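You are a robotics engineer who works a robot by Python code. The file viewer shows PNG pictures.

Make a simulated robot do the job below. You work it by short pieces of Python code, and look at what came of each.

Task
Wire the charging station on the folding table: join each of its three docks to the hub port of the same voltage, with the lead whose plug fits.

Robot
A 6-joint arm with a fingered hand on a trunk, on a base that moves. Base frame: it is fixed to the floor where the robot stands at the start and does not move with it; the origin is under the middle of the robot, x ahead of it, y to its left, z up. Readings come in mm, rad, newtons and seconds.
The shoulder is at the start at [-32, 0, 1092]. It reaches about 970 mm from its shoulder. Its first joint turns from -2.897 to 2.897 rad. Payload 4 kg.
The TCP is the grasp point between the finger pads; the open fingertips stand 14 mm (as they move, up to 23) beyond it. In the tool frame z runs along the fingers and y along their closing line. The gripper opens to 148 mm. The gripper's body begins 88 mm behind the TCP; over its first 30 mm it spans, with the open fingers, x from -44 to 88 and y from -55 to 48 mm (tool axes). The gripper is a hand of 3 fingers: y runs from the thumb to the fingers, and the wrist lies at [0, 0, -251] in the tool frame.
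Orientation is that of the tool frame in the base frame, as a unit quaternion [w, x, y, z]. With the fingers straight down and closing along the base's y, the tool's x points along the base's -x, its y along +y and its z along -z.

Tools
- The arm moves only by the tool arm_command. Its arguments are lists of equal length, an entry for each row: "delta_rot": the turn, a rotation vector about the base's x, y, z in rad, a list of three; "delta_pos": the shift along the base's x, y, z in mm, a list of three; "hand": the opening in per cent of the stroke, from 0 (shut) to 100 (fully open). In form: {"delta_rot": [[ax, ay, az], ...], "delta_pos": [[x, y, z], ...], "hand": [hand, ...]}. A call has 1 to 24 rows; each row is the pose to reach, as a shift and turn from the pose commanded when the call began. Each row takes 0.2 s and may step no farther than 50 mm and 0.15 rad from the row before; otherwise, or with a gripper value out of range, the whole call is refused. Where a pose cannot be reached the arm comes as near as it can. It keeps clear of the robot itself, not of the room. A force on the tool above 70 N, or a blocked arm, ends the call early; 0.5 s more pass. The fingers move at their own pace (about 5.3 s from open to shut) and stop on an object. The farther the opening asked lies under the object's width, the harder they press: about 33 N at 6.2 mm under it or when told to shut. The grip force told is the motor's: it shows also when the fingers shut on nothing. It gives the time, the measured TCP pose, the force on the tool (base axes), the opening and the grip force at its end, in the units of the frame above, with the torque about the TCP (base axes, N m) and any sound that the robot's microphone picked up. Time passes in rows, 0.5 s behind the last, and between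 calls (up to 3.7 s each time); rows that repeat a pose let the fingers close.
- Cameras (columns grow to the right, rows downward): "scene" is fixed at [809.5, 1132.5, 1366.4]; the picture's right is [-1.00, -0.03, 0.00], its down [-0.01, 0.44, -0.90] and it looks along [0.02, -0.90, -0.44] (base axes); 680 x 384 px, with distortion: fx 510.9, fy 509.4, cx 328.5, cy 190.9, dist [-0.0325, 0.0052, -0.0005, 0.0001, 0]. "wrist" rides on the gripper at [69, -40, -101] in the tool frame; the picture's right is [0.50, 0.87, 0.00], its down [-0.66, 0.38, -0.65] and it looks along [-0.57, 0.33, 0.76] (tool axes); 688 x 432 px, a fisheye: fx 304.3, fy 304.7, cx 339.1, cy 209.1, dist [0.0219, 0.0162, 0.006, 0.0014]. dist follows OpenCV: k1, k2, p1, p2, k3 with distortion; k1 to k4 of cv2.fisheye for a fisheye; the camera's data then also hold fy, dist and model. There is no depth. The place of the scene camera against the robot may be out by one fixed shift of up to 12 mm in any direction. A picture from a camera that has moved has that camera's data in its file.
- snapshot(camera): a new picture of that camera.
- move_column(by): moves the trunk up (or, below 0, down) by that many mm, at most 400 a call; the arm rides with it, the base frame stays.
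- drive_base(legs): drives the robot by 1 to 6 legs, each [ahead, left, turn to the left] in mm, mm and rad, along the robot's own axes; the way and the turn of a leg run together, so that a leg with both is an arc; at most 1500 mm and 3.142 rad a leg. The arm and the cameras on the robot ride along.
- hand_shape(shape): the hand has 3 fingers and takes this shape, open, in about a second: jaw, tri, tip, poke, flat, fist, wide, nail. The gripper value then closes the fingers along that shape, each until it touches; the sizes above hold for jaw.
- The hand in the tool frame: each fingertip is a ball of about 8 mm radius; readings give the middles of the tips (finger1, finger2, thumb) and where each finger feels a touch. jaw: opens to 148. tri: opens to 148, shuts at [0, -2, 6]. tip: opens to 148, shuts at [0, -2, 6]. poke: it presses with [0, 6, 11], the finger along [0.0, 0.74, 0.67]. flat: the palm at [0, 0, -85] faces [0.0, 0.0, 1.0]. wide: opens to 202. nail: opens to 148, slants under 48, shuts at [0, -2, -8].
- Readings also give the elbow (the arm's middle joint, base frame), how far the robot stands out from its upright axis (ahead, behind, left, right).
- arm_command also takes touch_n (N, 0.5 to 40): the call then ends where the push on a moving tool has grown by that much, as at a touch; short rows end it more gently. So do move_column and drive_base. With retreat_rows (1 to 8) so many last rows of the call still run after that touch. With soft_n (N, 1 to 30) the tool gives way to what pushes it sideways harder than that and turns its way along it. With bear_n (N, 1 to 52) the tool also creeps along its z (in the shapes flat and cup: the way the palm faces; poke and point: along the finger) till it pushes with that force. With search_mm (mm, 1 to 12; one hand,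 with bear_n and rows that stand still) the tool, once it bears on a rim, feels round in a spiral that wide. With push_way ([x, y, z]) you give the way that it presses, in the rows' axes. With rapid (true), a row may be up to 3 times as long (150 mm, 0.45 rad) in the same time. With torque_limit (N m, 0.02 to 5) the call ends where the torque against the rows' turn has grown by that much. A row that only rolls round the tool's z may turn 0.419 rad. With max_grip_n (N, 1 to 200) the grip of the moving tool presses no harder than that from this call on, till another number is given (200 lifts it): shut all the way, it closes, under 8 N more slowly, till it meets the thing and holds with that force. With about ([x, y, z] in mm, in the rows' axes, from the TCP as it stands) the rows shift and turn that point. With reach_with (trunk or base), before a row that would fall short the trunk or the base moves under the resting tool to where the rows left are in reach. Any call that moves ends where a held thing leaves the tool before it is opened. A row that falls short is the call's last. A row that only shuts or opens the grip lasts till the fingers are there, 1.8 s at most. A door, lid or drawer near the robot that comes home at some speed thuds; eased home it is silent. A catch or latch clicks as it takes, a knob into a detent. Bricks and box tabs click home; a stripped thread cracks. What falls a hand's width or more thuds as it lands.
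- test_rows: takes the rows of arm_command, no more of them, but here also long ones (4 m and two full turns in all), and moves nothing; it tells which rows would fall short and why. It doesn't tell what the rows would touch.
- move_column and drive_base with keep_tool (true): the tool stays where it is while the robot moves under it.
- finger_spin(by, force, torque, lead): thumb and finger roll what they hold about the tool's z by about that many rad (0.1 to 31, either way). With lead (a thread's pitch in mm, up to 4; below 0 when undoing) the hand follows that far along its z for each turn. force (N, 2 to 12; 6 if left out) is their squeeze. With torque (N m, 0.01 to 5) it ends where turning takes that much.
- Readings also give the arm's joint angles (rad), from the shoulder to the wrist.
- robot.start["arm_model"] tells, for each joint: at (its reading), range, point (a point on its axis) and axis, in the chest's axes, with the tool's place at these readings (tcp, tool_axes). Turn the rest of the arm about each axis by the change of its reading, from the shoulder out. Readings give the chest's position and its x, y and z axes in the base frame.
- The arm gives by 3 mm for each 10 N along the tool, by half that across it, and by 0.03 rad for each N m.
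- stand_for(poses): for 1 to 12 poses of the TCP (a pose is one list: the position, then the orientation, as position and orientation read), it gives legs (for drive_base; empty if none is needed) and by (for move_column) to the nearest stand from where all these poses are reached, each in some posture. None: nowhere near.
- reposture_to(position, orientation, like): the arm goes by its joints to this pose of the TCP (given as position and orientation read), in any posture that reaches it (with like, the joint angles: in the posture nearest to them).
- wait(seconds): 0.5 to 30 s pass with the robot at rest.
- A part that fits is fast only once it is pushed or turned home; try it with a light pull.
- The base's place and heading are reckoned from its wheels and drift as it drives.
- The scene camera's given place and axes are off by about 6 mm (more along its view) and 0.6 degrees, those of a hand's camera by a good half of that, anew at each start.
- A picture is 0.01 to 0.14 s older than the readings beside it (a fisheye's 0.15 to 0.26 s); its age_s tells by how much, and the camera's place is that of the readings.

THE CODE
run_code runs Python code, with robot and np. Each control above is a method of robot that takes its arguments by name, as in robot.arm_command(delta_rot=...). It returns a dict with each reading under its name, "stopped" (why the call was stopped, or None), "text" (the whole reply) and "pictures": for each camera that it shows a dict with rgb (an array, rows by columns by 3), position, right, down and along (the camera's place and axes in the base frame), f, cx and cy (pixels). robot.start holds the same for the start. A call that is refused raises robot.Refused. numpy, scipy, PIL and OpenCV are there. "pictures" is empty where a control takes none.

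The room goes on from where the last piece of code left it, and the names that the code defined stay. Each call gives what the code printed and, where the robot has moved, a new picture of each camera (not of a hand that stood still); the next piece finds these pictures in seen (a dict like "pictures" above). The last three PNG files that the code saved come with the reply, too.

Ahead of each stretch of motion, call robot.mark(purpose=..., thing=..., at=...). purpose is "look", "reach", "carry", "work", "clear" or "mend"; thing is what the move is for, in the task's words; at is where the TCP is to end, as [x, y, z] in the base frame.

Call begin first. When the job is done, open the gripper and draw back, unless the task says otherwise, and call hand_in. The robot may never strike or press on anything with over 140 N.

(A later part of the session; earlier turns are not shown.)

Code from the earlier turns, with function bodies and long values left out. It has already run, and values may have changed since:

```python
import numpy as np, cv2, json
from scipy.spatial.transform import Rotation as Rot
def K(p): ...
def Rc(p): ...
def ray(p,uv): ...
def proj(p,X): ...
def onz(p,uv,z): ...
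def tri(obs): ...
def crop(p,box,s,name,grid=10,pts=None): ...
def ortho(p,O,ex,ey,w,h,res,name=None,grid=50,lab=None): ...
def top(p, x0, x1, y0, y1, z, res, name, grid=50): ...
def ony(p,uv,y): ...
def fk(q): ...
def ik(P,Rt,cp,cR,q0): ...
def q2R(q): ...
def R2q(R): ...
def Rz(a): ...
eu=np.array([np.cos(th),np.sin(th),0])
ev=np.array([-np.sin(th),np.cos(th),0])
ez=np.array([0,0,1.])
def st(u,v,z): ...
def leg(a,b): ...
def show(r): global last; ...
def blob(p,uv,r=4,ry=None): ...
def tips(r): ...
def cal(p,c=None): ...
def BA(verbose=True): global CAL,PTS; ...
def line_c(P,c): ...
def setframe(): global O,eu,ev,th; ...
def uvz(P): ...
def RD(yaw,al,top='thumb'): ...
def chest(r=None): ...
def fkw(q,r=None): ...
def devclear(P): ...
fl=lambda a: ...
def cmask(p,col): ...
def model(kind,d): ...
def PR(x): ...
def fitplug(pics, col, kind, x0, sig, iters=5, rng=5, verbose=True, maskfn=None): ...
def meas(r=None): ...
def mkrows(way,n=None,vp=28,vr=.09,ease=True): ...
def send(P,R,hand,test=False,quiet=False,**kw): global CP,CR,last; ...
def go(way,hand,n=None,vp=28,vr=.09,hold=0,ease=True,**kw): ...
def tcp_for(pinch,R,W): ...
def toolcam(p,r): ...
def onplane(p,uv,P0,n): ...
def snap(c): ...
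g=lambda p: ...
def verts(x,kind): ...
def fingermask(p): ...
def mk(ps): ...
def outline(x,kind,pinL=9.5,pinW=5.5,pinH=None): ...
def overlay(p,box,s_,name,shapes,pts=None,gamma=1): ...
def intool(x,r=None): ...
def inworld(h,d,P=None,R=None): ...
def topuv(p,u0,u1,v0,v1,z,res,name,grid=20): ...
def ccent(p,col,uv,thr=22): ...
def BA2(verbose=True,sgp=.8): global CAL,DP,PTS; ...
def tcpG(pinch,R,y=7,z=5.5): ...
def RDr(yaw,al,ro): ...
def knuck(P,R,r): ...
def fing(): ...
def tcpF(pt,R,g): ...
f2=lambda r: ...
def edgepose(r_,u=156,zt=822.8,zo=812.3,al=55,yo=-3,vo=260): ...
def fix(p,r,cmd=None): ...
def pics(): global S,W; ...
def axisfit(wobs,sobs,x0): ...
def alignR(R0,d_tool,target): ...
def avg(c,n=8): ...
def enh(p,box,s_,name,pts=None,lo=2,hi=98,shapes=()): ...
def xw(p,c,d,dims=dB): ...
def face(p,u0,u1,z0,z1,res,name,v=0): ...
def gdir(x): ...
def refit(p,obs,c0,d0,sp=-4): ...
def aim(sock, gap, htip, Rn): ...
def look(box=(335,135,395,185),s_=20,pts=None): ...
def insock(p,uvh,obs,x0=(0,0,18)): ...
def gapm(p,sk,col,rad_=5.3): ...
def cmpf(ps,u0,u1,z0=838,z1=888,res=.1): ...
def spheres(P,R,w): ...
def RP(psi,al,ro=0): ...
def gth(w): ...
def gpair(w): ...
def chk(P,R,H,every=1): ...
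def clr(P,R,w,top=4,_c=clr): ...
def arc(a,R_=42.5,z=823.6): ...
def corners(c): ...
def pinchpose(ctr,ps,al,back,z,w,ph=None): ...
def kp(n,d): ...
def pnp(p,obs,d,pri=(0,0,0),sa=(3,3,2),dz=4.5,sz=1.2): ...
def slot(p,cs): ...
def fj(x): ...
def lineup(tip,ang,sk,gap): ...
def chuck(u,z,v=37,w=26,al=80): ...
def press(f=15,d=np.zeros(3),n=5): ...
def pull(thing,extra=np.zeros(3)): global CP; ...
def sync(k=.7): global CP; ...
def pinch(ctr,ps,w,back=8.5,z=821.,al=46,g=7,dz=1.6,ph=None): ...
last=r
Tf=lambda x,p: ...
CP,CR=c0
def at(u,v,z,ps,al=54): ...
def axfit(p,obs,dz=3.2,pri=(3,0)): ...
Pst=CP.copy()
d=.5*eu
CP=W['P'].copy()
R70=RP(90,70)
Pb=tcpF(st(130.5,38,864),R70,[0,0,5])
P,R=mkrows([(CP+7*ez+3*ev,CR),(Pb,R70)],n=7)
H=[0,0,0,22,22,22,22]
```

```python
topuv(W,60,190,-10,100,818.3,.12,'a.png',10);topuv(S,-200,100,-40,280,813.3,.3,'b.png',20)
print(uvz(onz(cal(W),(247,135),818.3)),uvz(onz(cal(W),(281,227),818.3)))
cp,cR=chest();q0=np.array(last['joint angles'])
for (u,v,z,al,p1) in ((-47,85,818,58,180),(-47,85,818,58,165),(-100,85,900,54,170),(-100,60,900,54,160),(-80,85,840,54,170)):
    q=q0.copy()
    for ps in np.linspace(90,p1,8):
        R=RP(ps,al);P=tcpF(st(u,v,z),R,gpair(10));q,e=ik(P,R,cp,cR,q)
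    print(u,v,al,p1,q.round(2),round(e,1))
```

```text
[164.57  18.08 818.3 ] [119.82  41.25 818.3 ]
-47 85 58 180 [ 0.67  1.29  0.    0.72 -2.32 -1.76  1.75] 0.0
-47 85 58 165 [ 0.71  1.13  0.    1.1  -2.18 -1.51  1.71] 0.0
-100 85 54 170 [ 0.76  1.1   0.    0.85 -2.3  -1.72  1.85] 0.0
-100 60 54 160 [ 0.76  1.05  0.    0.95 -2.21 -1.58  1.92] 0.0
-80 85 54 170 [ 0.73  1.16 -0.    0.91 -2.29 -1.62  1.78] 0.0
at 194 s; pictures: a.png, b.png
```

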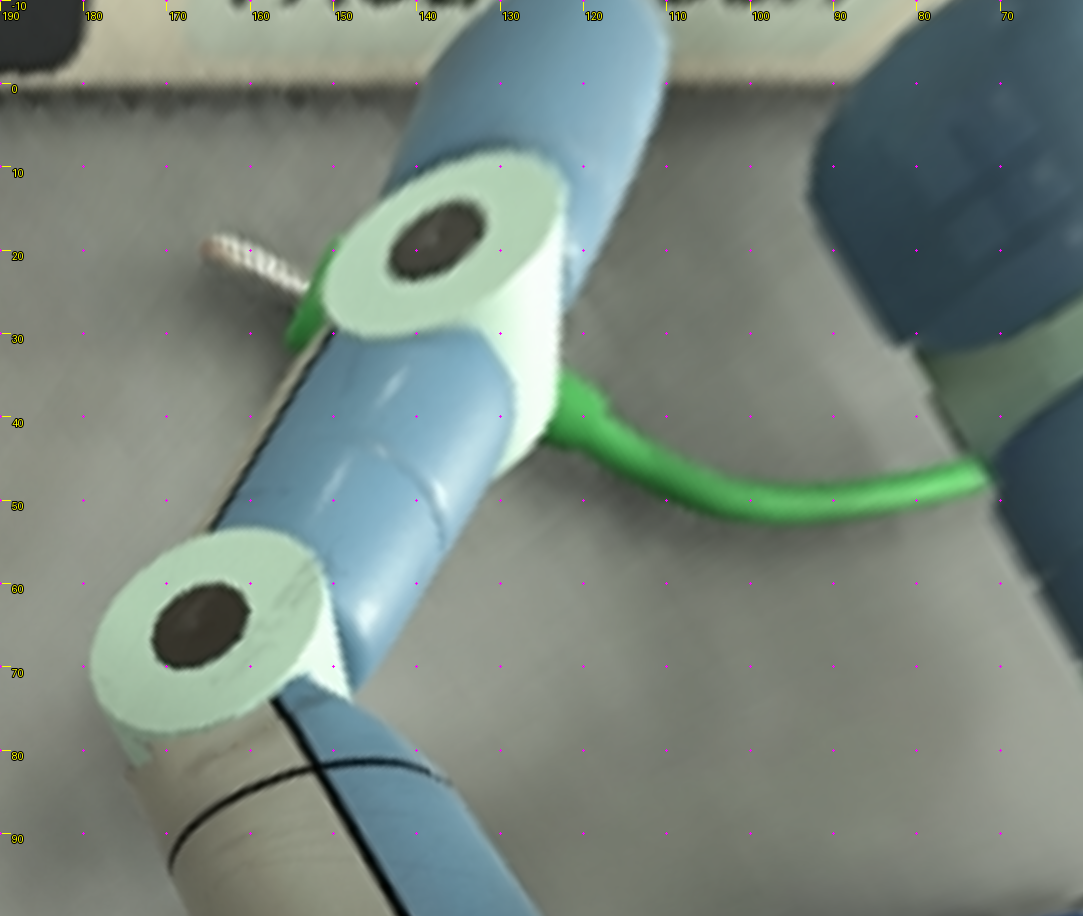

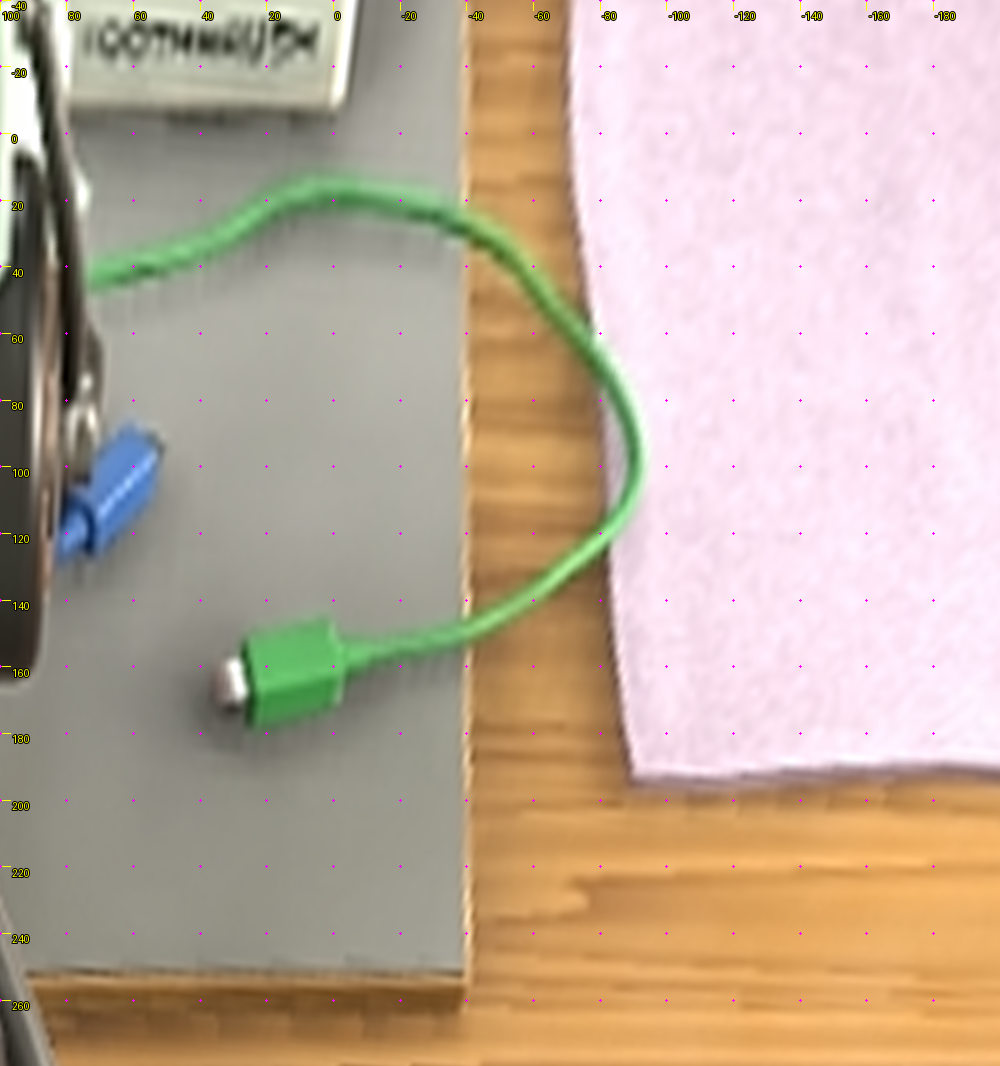

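```python
Rp=RP(150,54);Pp=tcpF(st(134,34.5,831),Rp,gpair(18));print(clr(Pp,Rp,18))
robot.mark(purpose='mend',thing='green lead round plug on the mat',at=fl(Pp-14*ez))
P,R=mkrows([(st(133,46,862),RP(135,57)),(Pp,Rp)],n=13);chk(P,R,20,3)
r=send(P,R,18);fing()
pics();W['rgb']=avg('wrist')['rgb'];print(W['P']-CP,np.degrees(Rot.from_matrix(W['R']@CR.T).as_rotvec()));topuv(W,70,190,-10,90,818.3,.11,'a.png',10)
```

```text
[(10.8, 'f2_2', 'station'), (13.5, 'f2_m', 'station'), (13.9, 'f2_0', 'station'), (14.7, 'f2_1', 'station')]
0 [131.  43. 865.] [ 0.14  0.73 -0.    2.27 -0.19 -1.22  1.06] 0.0 [(22.9, 'f1_0', 'station'), (31.7, 'f2_0', 'station')]
3 [131.  44. 864.] [ 0.26  0.7   0.    2.22 -0.56 -1.1   1.11] 0.0 [(23.5, 'f1_0', 'station'), (29.9, 'f2_0', 'station')]
6 [132.  45. 863.] [ 0.37  0.69  0.    2.07 -1.05 -0.98  1.29] 0.0 [(25.4, 'f1_0', 'station'), (27.9, 'f2_0', 'station')]
9 [133.  43. 857.] [ 0.41  0.74  0.    1.86 -1.51 -0.97  1.53] 0.0 [(23.2, 'f2_0', 'station'), (25.1, 'f1_0', 'station')]
12 [134.  35. 842.] [ 0.41  0.82 -0.    1.67 -1.77 -1.03  1.65] 0.0 [(10.5, 'f2_2', 'station'), (13.1, 'f2_m', 'station')]
time: 197.0
position: [923.0, 373.7, 842.9]
wrist_force: [0.1, 0.5, 0.4]
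torque: [0.03, -0.02, -0.02]
grip_width: 18.1
gripper_force: 0.2
fingertips: [[15.2, 9.0, 6.0], [-14.2, 9.2, 5.8], [-0.1, -16.8, 6.5]]
joint angles: [0.405, 0.822, 0.0, 1.669, -1.772, -1.026, 1.655]
joints allow a turn about the tool's z of: [1.222, -4.538]
robot x, y, heading: [896.8, 924.3, -1.46]
err [-0.98  0.06  1.32] [-0.01 -0.02 -0.2 ] F(uvz) [0.16 0.49 0.4 ]
tips uvz [[146.0, 26.9, 853.7], [125.5, 21.6, 833.3], [140.5, 47.1, 832.2]] pair 29.6 G [[0.2, -17.7, 6.0], [15.1, 7.7, 5.8], [-14.5, 8.5, 6.5]]
[-0.37 -0.32  0.91] [-0.   -0.02 -0.04]
at 197 s; pictures: scene, wrist, a.png
```

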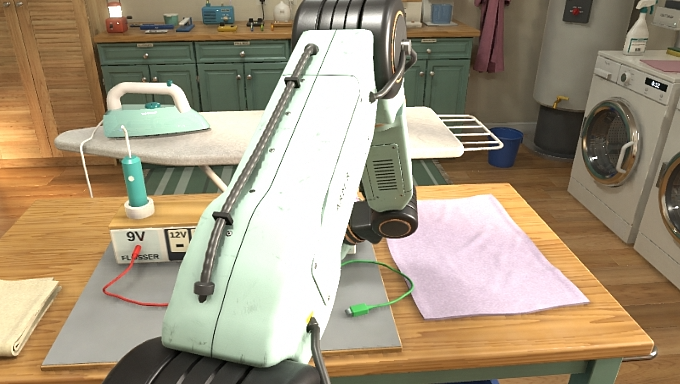

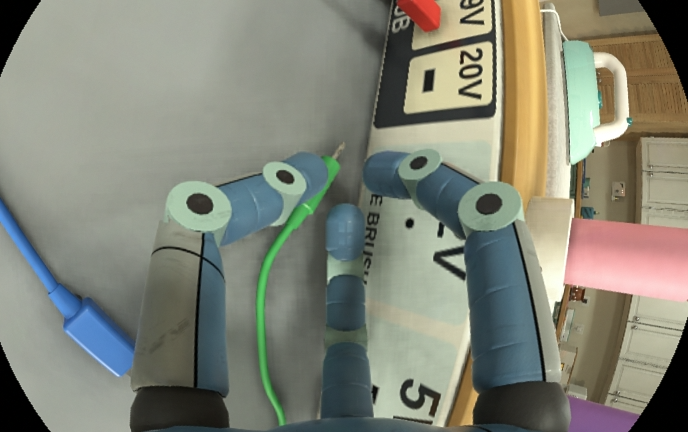

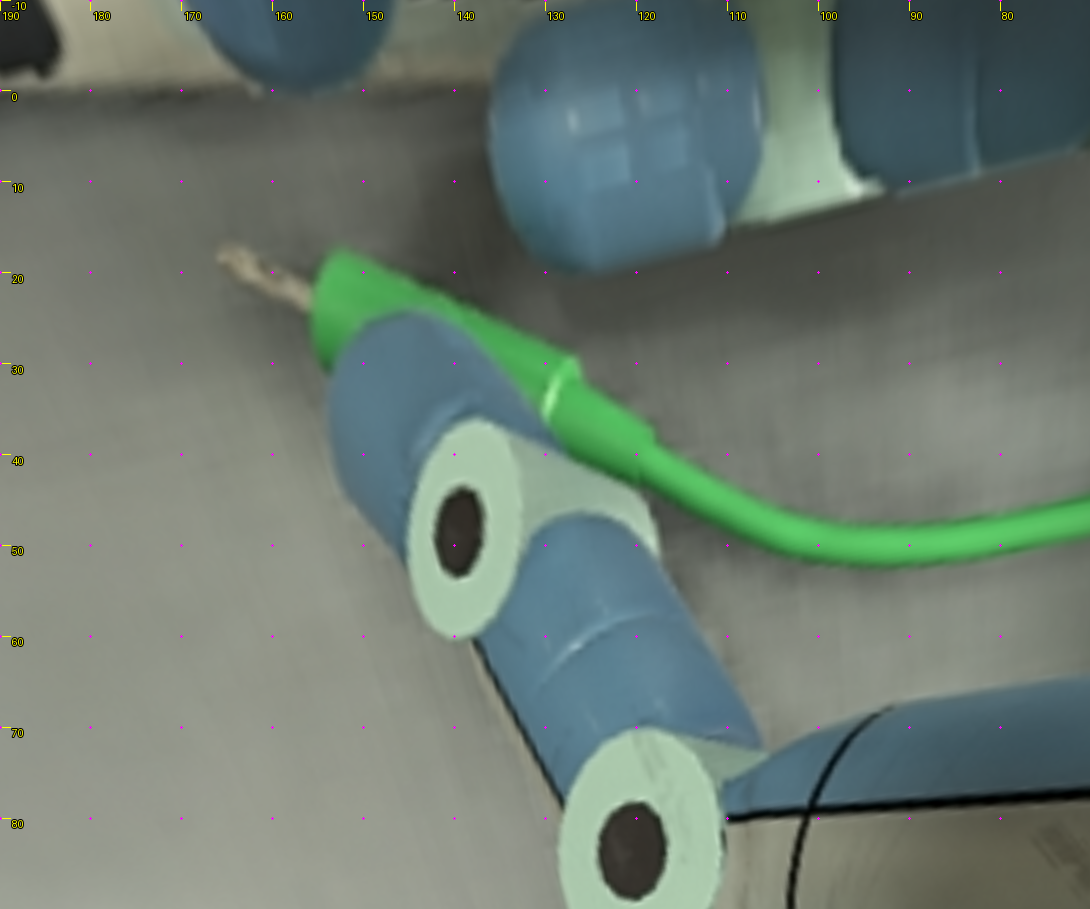

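```python
Ra=RP(153,54);Pa=tcpF(st(134,33.6,819.6),Ra,gpair(18));print(clr(Pa,Ra,18))
P,R=mkrows([(Pa,Ra)],n=4)
P=np.vstack([P]+[Pa-z*ez for z in(1.5,3.2,4,4,4)]);R=np.concatenate([R,[Ra]*5])
r=send(P,R,[18,18,18,18,14,0,0,0,0],max_grip_n=5);fing()
pics();W['rgb']=avg('wrist')['rgb'];crop(W,(295,125,395,240),8,'a.png')
T=np.array(r['fingertips'])
if 19<np.linalg.norm(T[1]-T[2])<25 and r['gripper_force']>2:
    P=np.array([CP+z*ez+v*ev for z,v in((.8,.5),(1.8,1),(3,1.3),(5,2),(8,4.5),(12,8))]);R=np.array([CR]*6)
    r=send(P,R,0,max_grip_n=3);fing()
    pics();W['rgb']=avg('wrist')['rgb'];print(W['P']-CP);crop(W,(295,125,395,240),8,'b.png')
```

```text
[(4.9, 'f2_1', 'mat'), (4.9, 'th_1', 'mat'), (6.7, 'f2_2', 'station'), (8.3, 'f2_m', 'mat')]
time: 198.9
position: [924.3, 374.1, 828.8]
wrist_force: [1.0, 3.0, 6.1]
mean force: [0.63, 2.65, 5.63]
torque: [0.06, -0.07, 0.03]
grip_width: 13.0
gripper_force: 5.3
fingertips: [[6.8, 3.6, 3.2], [-9.8, 6.3, 5.7], [-0.5, -11.3, 5.3]]
touch: [-, [-7.9, 1.1, 6.0], [-4.0, -11.2, 11.1]]
joint angles: [0.405, 0.873, 0.0, 1.606, -1.824, -1.058, 1.658]
joints allow a turn about the tool's z of: [1.222, -4.538]
robot x, y, heading: [896.8, 924.3, -1.46]
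err [0.22 1.36 2.62] [ 0.12 -0.1   0.22] F(uvz) [1.33 2.87 6.1 ]
tips uvz [[140.7, 32.0, 833.1], [130.9, 25.1, 821.1], [139.2, 43.2, 820.8]] pair 19.9 G [[-0.3, -7.7, 3.2], [10.4, 5.3, 5.7], [-9.5, 6.1, 5.3]]
touch [None, [133.1, 30.1, 820.2], [141.0, 40.2, 815.0]]
time: 200.6
position: [923.5, 379.5, 838.8]
wrist_force: [-0.4, -0.3, -0.1]
torque: [-0.01, 0.01, 0.01]
grip_width: 11.1
gripper_force: 2.9
fingertips: [[8.9, 4.5, 2.8], [-10.0, 6.8, 4.9], [-0.5, -11.3, 5.3]]
touch: [-, [-9.5, -0.4, 7.0], [-4.8, -8.8, 6.6]]
joint angles: [0.412, 0.836, 0.0, 1.649, -1.822, -1.056, 1.649]
joints allow a turn about the tool's z of: [1.222, -4.538]
robot x, y, heading: [896.8, 924.3, -1.46]
err [ 0.32 -1.19  0.62] [ 0.01 -0.    0.15] F(uvz) [-0.43 -0.25 -0.1 ]
tips uvz [[141.6, 37.3, 845.2], [130.0, 30.3, 831.7], [139.0, 48.6, 830.8]] pair 20.4 G [[-0.6, -10.0, 2.8], [10.9, 5.3, 4.9], [-9.5, 6.1, 5.3]]
touch [None, [132.7, 36.2, 827.9], [136.7, 44.9, 828.0]]
[ 0.06 -1.17 -0.1 ]
at 201 s; pictures: scene, wrist, a.png, b.png
```

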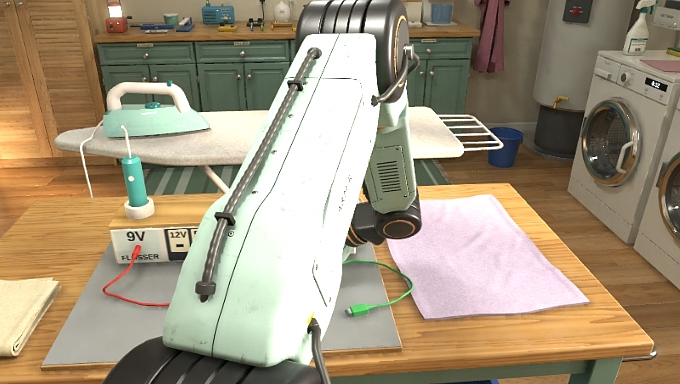

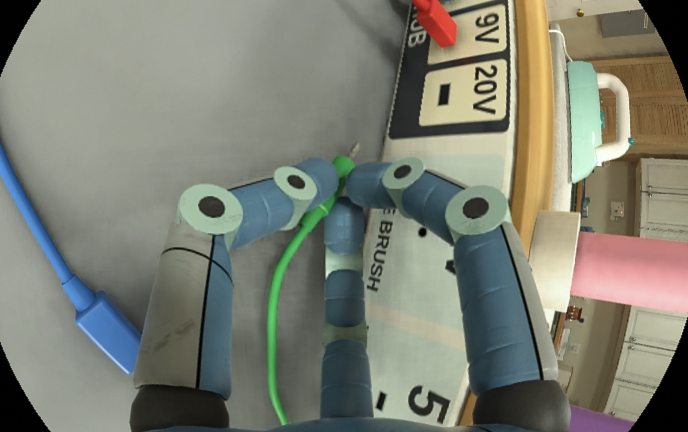

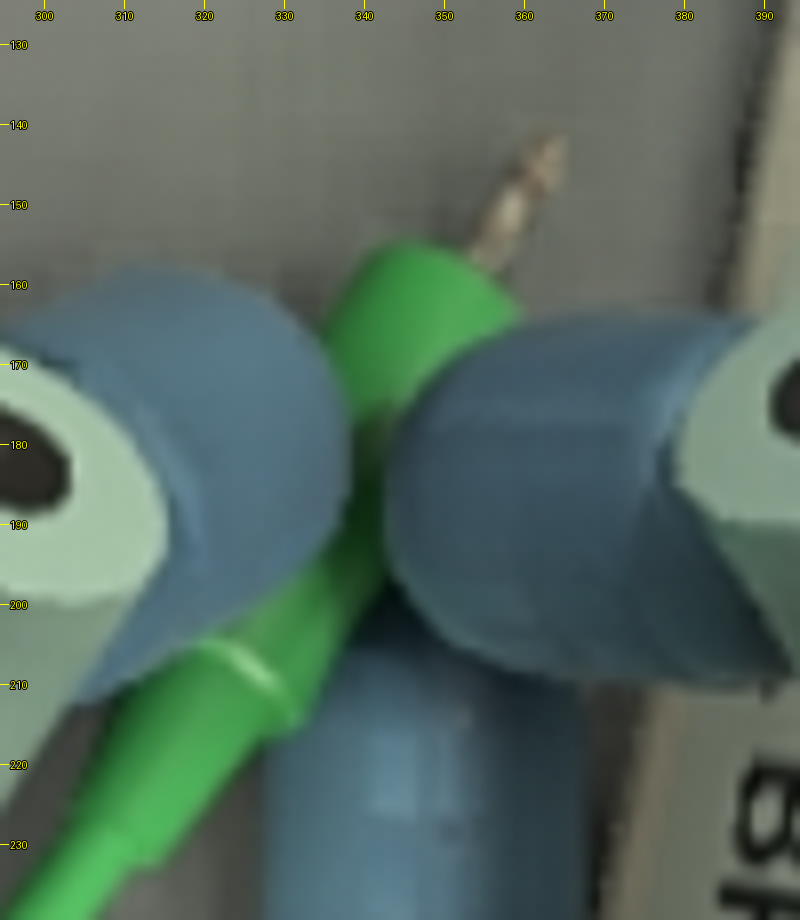

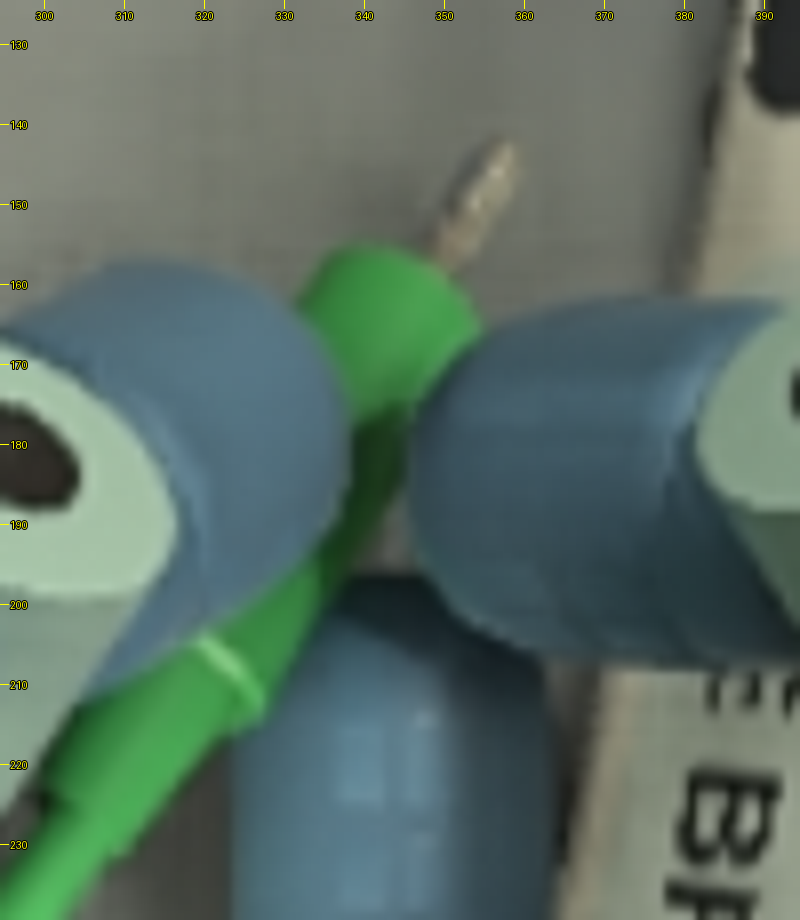

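```python
robot.mark(purpose='mend',thing='green lead round plug to the mat edge for a firm grip',at=fl(st(-35,80,830)))
P,R=mkrows([at(110,55,848,160),at(25,68,880,172)],n=12);chk(P,R,6,4)
r=send(P,R,0);fing()
pics();W['rgb']=avg('wrist')['rgb'];print(W['P']-CP);crop(W,(295,125,395,240),8,'b.png');topuv(W,-130,110,-20,200,813.3,.22,'a.png',20)
```

```text
0 [129.  45. 842.] [ 0.42  0.84 -0.    1.64 -1.85 -1.07  1.65] 0.0 [(18.0, 'f2_2', 'station'), (18.7, 'f2_1', 'mat')]
4 [ 96.  59. 861.] [ 0.48  0.85 -0.    1.53 -2.03 -1.21  1.7 ] 0.0 [(24.4, 'f2_2', 'station'), (31.8, 'f2_m', 'station')]
8 [ 49.  66. 879.] [ 0.55  0.9   0.    1.34 -2.18 -1.38  1.74] 0.0 [(25.1, 'f2_2', 'station'), (34.4, 'f2_m', 'station')]
11 [ 24.  69. 888.] [ 0.58  0.94 -0.    1.23 -2.24 -1.47  1.76] 0.0 [(33.3, 'f2_2', 'station'), (36.8, 'f2_m', 'station')]
time: 202.7
position: [834.3, 394.9, 880.0]
wrist_force: [-0.2, 0.4, -0.3]
torque: [0.02, 0.01, 0.0]
grip_width: 4.5
gripper_force: 0.0
fingertips: [[8.6, 5.3, 5.1], [-7.9, 6.0, 6.2], [0.2, -8.6, 5.2]]
joint angles: [0.553, 0.899, 0.0, 1.347, -2.178, -1.381, 1.738]
joints allow a turn about the tool's z of: [1.222, -4.712]
robot x, y, heading: [896.8, 924.3, -1.46]
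stopped in row 10: the held thing left the tool; the commanded pose is now the measured one
err [23.77 -0.97 -8.  ] [-0.1   0.01 -3.42] F(uvz) [-0.15  0.42 -0.3 ]
tips uvz [[57.0, 63.6, 885.2], [48.1, 56.3, 873.3], [50.5, 72.9, 873.6]] pair 16.7 G [[0.3, -10.1, 5.1], [9.1, 3.8, 6.2], [-7.5, 4.1, 5.2]]
[ 0.56  0.42 -0.19]
at 203 s; pictures: scene, wrist, b.png, a.png
```

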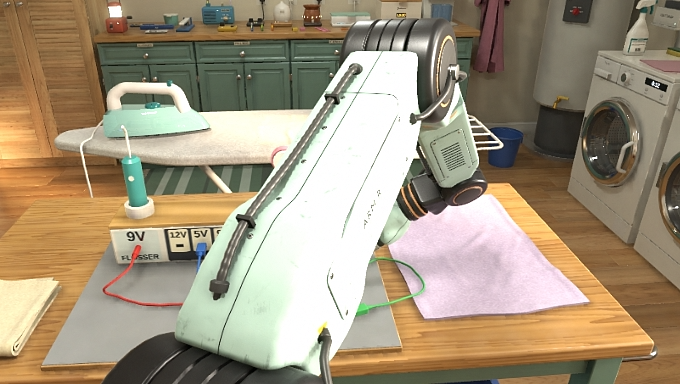

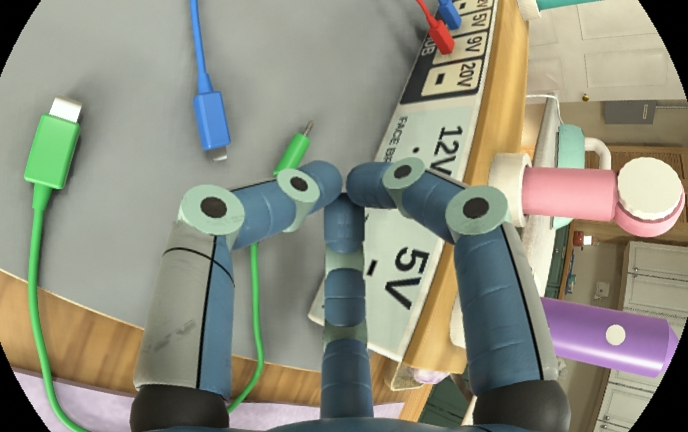

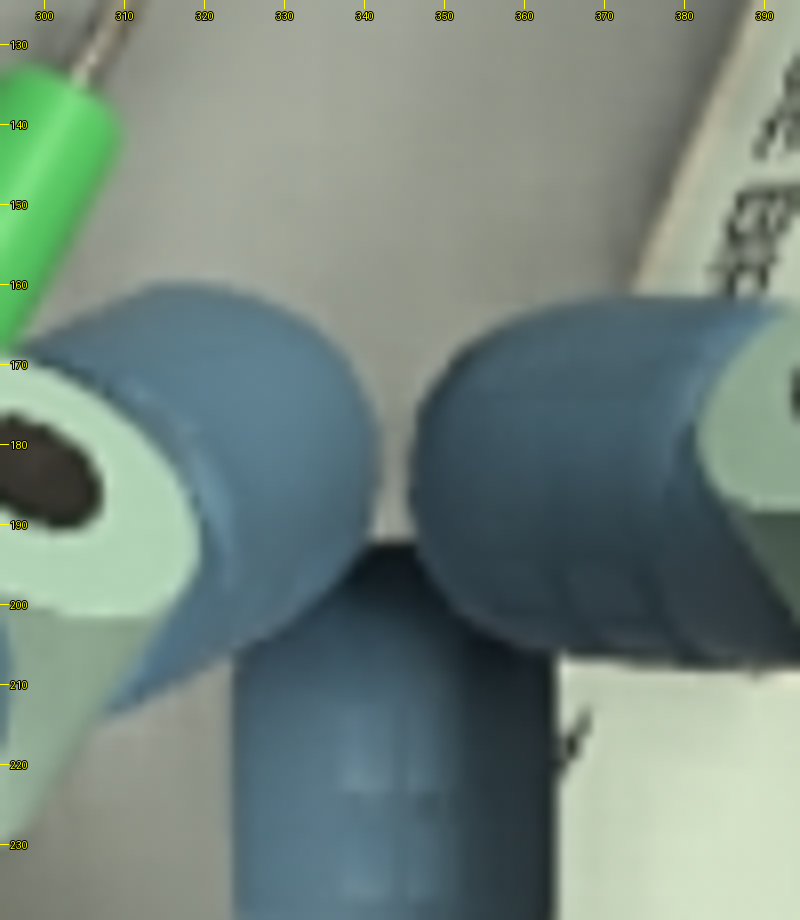

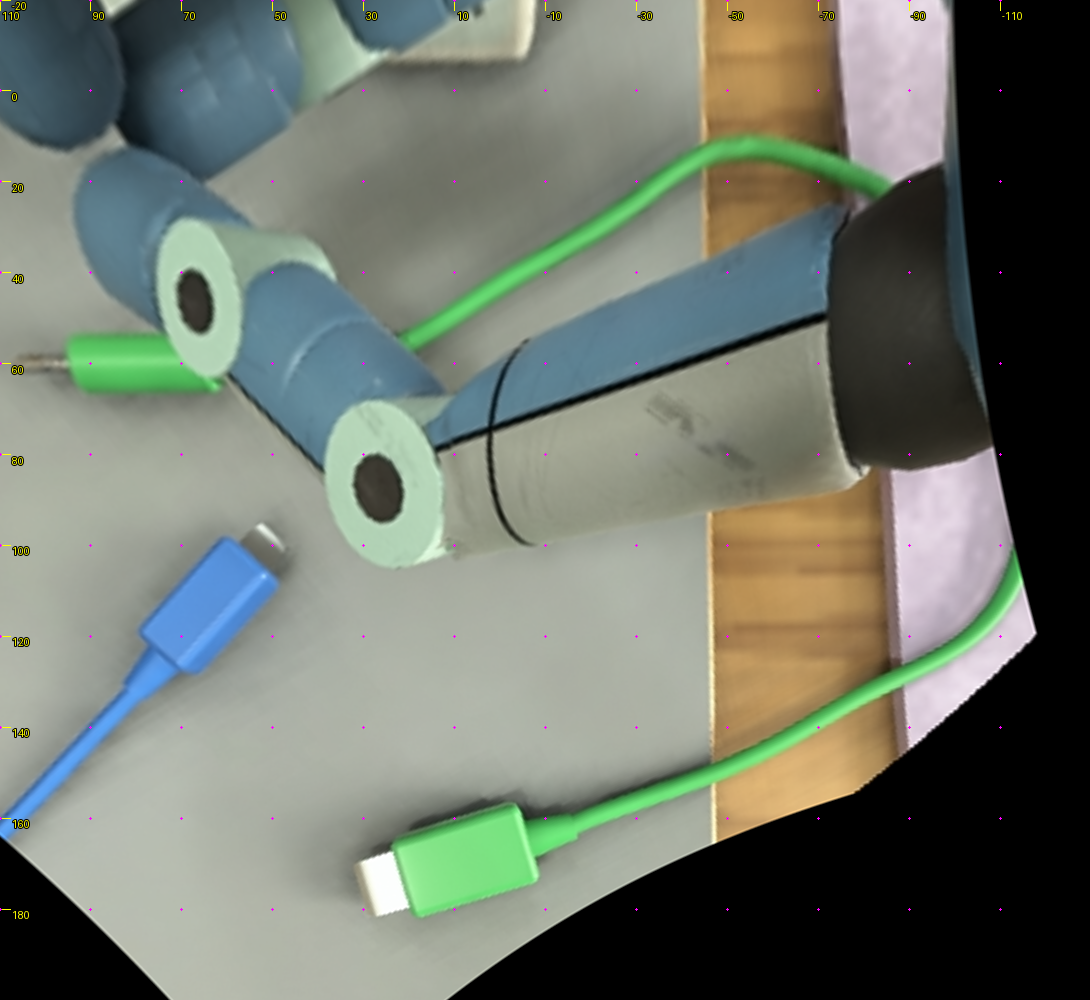

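```python
pics();W['rgb']=avg('wrist')['rgb'];print(W['P']-CP,snap('wrist')['position']-W['position'],snap('wrist').get('age_s'));topuv(W,-130,120,-20,200,818.3,.22,'a.png',20)
```

```text
[ 0.56  0.42 -0.19] [ 0.56  0.42 -0.19] 0.2
at 203 s; pictures: a.png
```

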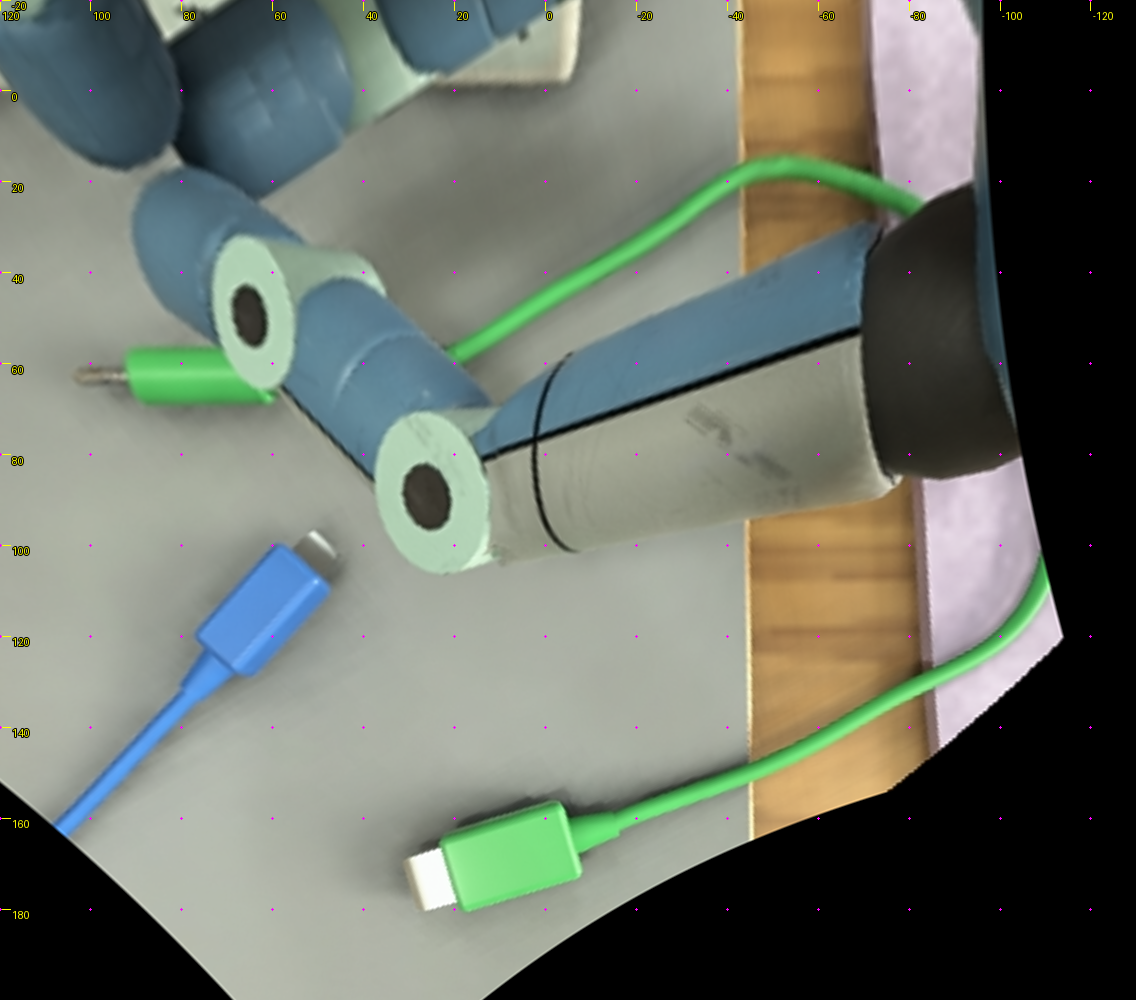

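```python
CP=W['P'].copy();CR=W['R'].copy()
Rp=RP(178,54);Pp=tcpF(st(72,62.5,832),Rp,gpair(18));print(clr(Pp,Rp,18))
robot.mark(purpose='mend',thing='green lead round plug on the mat',at=fl(Pp-14*ez))
r=go([(Pp,Rp)],18,n=6);fing()
pics();W['rgb']=avg('wrist')['rgb'];print(W['P']-CP,np.degrees(Rot.from_matrix(W['R']@CR.T).as_rotvec()));topuv(W,-50,125,0,150,818.3,.15,'a.png',10)
```

```text
[(11.1, 'f2_2', 'station'), (17.3, 'f2_1', 'mat'), (17.3, 'th_1', 'mat'), (17.4, 'f2_p', 'station')]
time: 204.4
position: [858.8, 394.2, 842.3]
wrist_force: [0.6, -0.2, -0.5]
torque: [-0.02, -0.01, 0.0]
grip_width: 17.3
gripper_force: 0.1
fingertips: [[14.2, 8.3, 6.2], [-14.5, 9.2, 5.9], [-0.1, -17.3, 6.4]]
joint angles: [0.494, 1.018, 0.0, 1.203, -2.251, -1.44, 1.71]
joints allow a turn about the tool's z of: [1.222, -4.712]
robot x, y, heading: [896.8, 924.3, -1.46]
err [-0.4  -0.18 -0.28] [ 0.02 -0.15 -0.16] F(uvz) [ 0.57 -0.27 -0.5 ]
tips uvz [[86.1, 61.7, 852.0], [71.0, 47.2, 832.4], [72.1, 77.3, 831.5]] pair 30.2 G [[0.1, -16.4, 6.2], [15.2, 8.0, 5.9], [-14.9, 8.7, 6.4]]
[-0.17  0.62 -0.53] [-0.01 -0.11 -0.06]
at 204 s; pictures: scene, wrist, a.png
```

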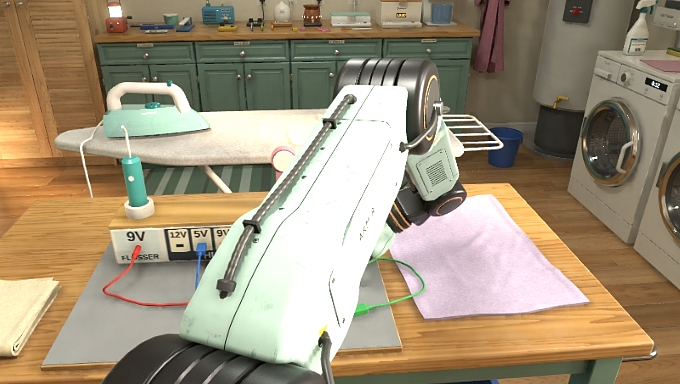

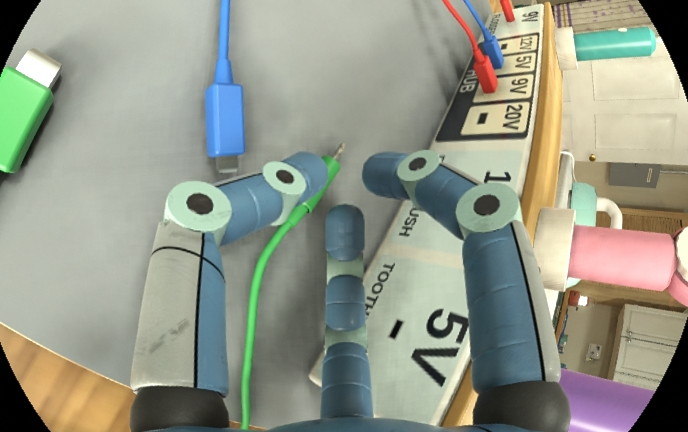

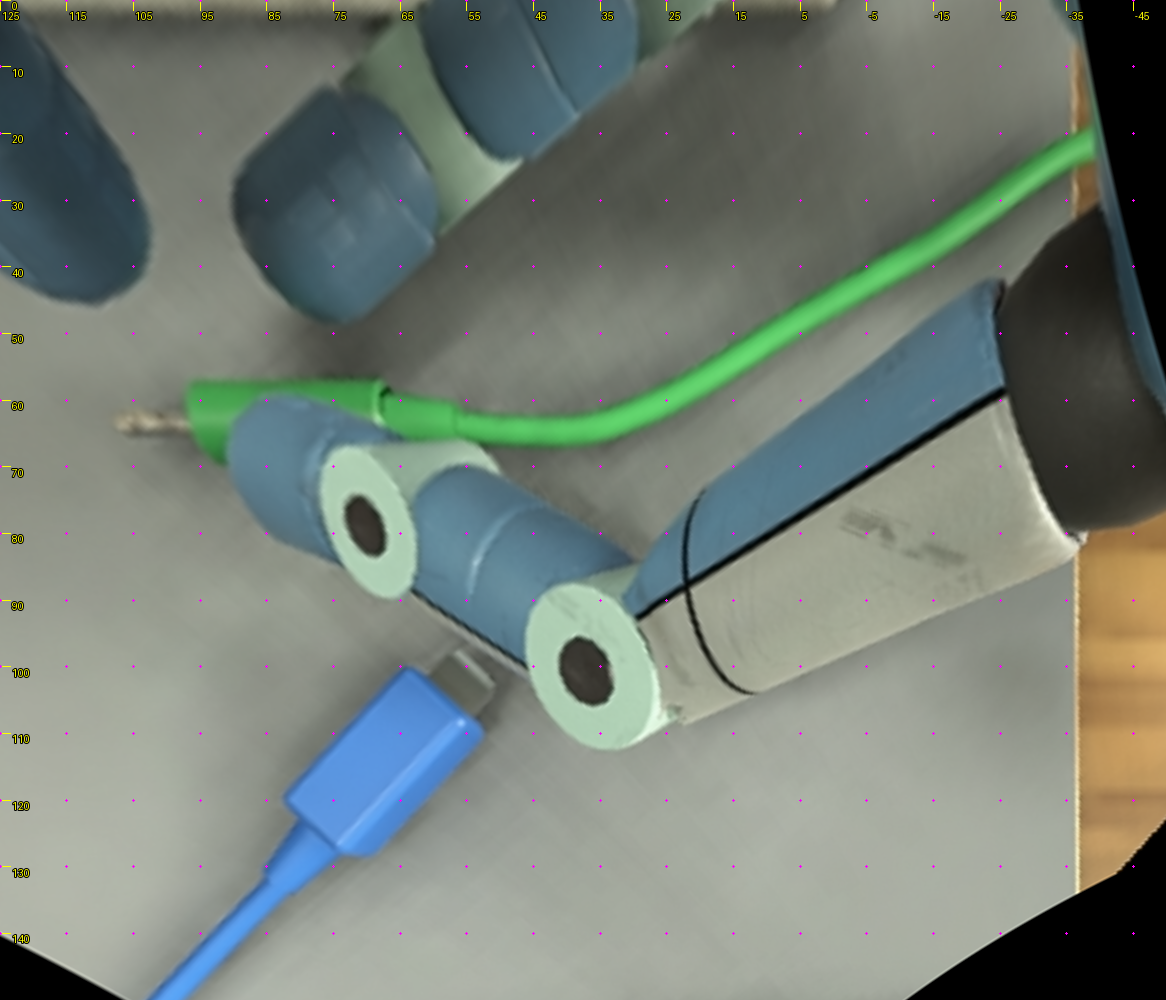

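```python
Ra=RP(180,54);Pa=tcpF(st(73,63,821.5),Ra,gpair(18));print(clr(Pa,Ra,18))
P,R=mkrows([(Pa,Ra)],n=4)
P=np.vstack([P]+[Pa-z*ez for z in(1.8,3.3,3.8,3.8,3.8)]);R=np.concatenate([R,[Ra]*5])
r=send(P,R,[18,18,18,18,0,0,0,0,0],max_grip_n=4);fing()
pics();W['rgb']=avg('wrist')['rgb'];crop(W,(295,125,395,240),8,'a.png')
T=np.array(r['fingertips'])
if 19<np.linalg.norm(T[1]-T[2])<25:
    robot.mark(purpose='mend',thing='green lead round plug to the mat edge for a firm grip',at=fl(st(-35,72,830)))
    P,R=mkrows([(CP+4*ez-3*eu,CR),(CP+5*ez-55*eu+4*ev,CR)],n=8);P=np.vstack([CP+1.2*ez,CP+2.6*ez,P]);R=np.concatenate([[CR,CR],R])
    r=send(P,R,0,max_grip_n=3.2);fing()
    pics();W['rgb']=avg('wrist')['rgb'];print(W['P']-CP);crop(W,(295,125,395,240),8,'b.png');topuv(W,-80,70,0,150,813.3,.15,'c.png',10)
```

```text
[(6.8, 'f2_1', 'mat'), (6.8, 'th_1', 'mat'), (9.9, 'f2_2', 'station'), (10.2, 'f2_m', 'mat')]
time: 206.4
position: [859.3, 397.0, 829.5]
wrist_force: [-0.7, 0.1, 2.5]
mean force: [-0.57, 0.95, 2.81]
torque: [0.04, -0.01, 0.01]
grip_width: 3.4
gripper_force: 4.3
fingertips: [[3.6, 2.2, 4.8], [-9.2, 7.2, 5.9], [0.1, -11.4, 6.2]]
touch: [-, [-6.9, 1.9, 6.8], [-4.5, -6.7, 8.2]]
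joint angles: [0.487, 1.058, 0.0, 1.157, -2.271, -1.459, 1.703]
joints allow a turn about the tool's z of: [1.222, -4.712]
robot x, y, heading: [896.8, 924.4, -1.46]
err [-0.84  2.01  1.22] [ 0.08  0.04 -0.08] F(uvz) [-0.68  0.18  2.5 ]
tips uvz [[78.7, 65.0, 830.1], [74.5, 54.3, 822.5], [74.0, 75.0, 821.3]] pair 20.8 G [[0.1, -4.2, 4.8], [10.8, 4.4, 5.9], [-9.9, 5.6, 6.2]]
touch [None, [74.8, 60.0, 821.4], [74.7, 68.7, 818.8]]
time: 208.7
position: [806.3, 392.9, 833.8]
wrist_force: [-0.1, 0.5, 0.3]
torque: [0.0, -0.01, 0.0]
grip_width: 4.3
gripper_force: 2.9
fingertips: [[5.4, 1.3, 3.5], [-9.2, 7.2, 5.9], [0.1, -11.4, 6.2]]
touch: [-, [-6.8, 1.6, 7.0], [-3.4, -7.5, 7.0]]
joint angles: [0.562, 1.122, 0.0, 1.007, -2.316, -1.56, 1.726]
joints allow a turn about the tool's z of: [1.222, -4.712]
robot x, y, heading: [896.8, 924.3, -1.46]
err [1.26 0.17 0.52] [ 0.07 -0.1  -0.22] F(uvz) [-0.04  0.51  0.3 ]
tips uvz [[25.1, 68.6, 836.1], [21.3, 56.2, 826.8], [20.9, 76.9, 825.6]] pair 20.8 G [[-1.6, -5.3, 3.5], [10.8, 4.4, 5.9], [-9.9, 5.6, 6.2]]
touch [None, [21.8, 62.2, 825.6], [20.9, 71.8, 824.3]]
[0.81 0.54 0.11]
at 209 s; pictures: scene, wrist, a.png, b.png, c.png
```

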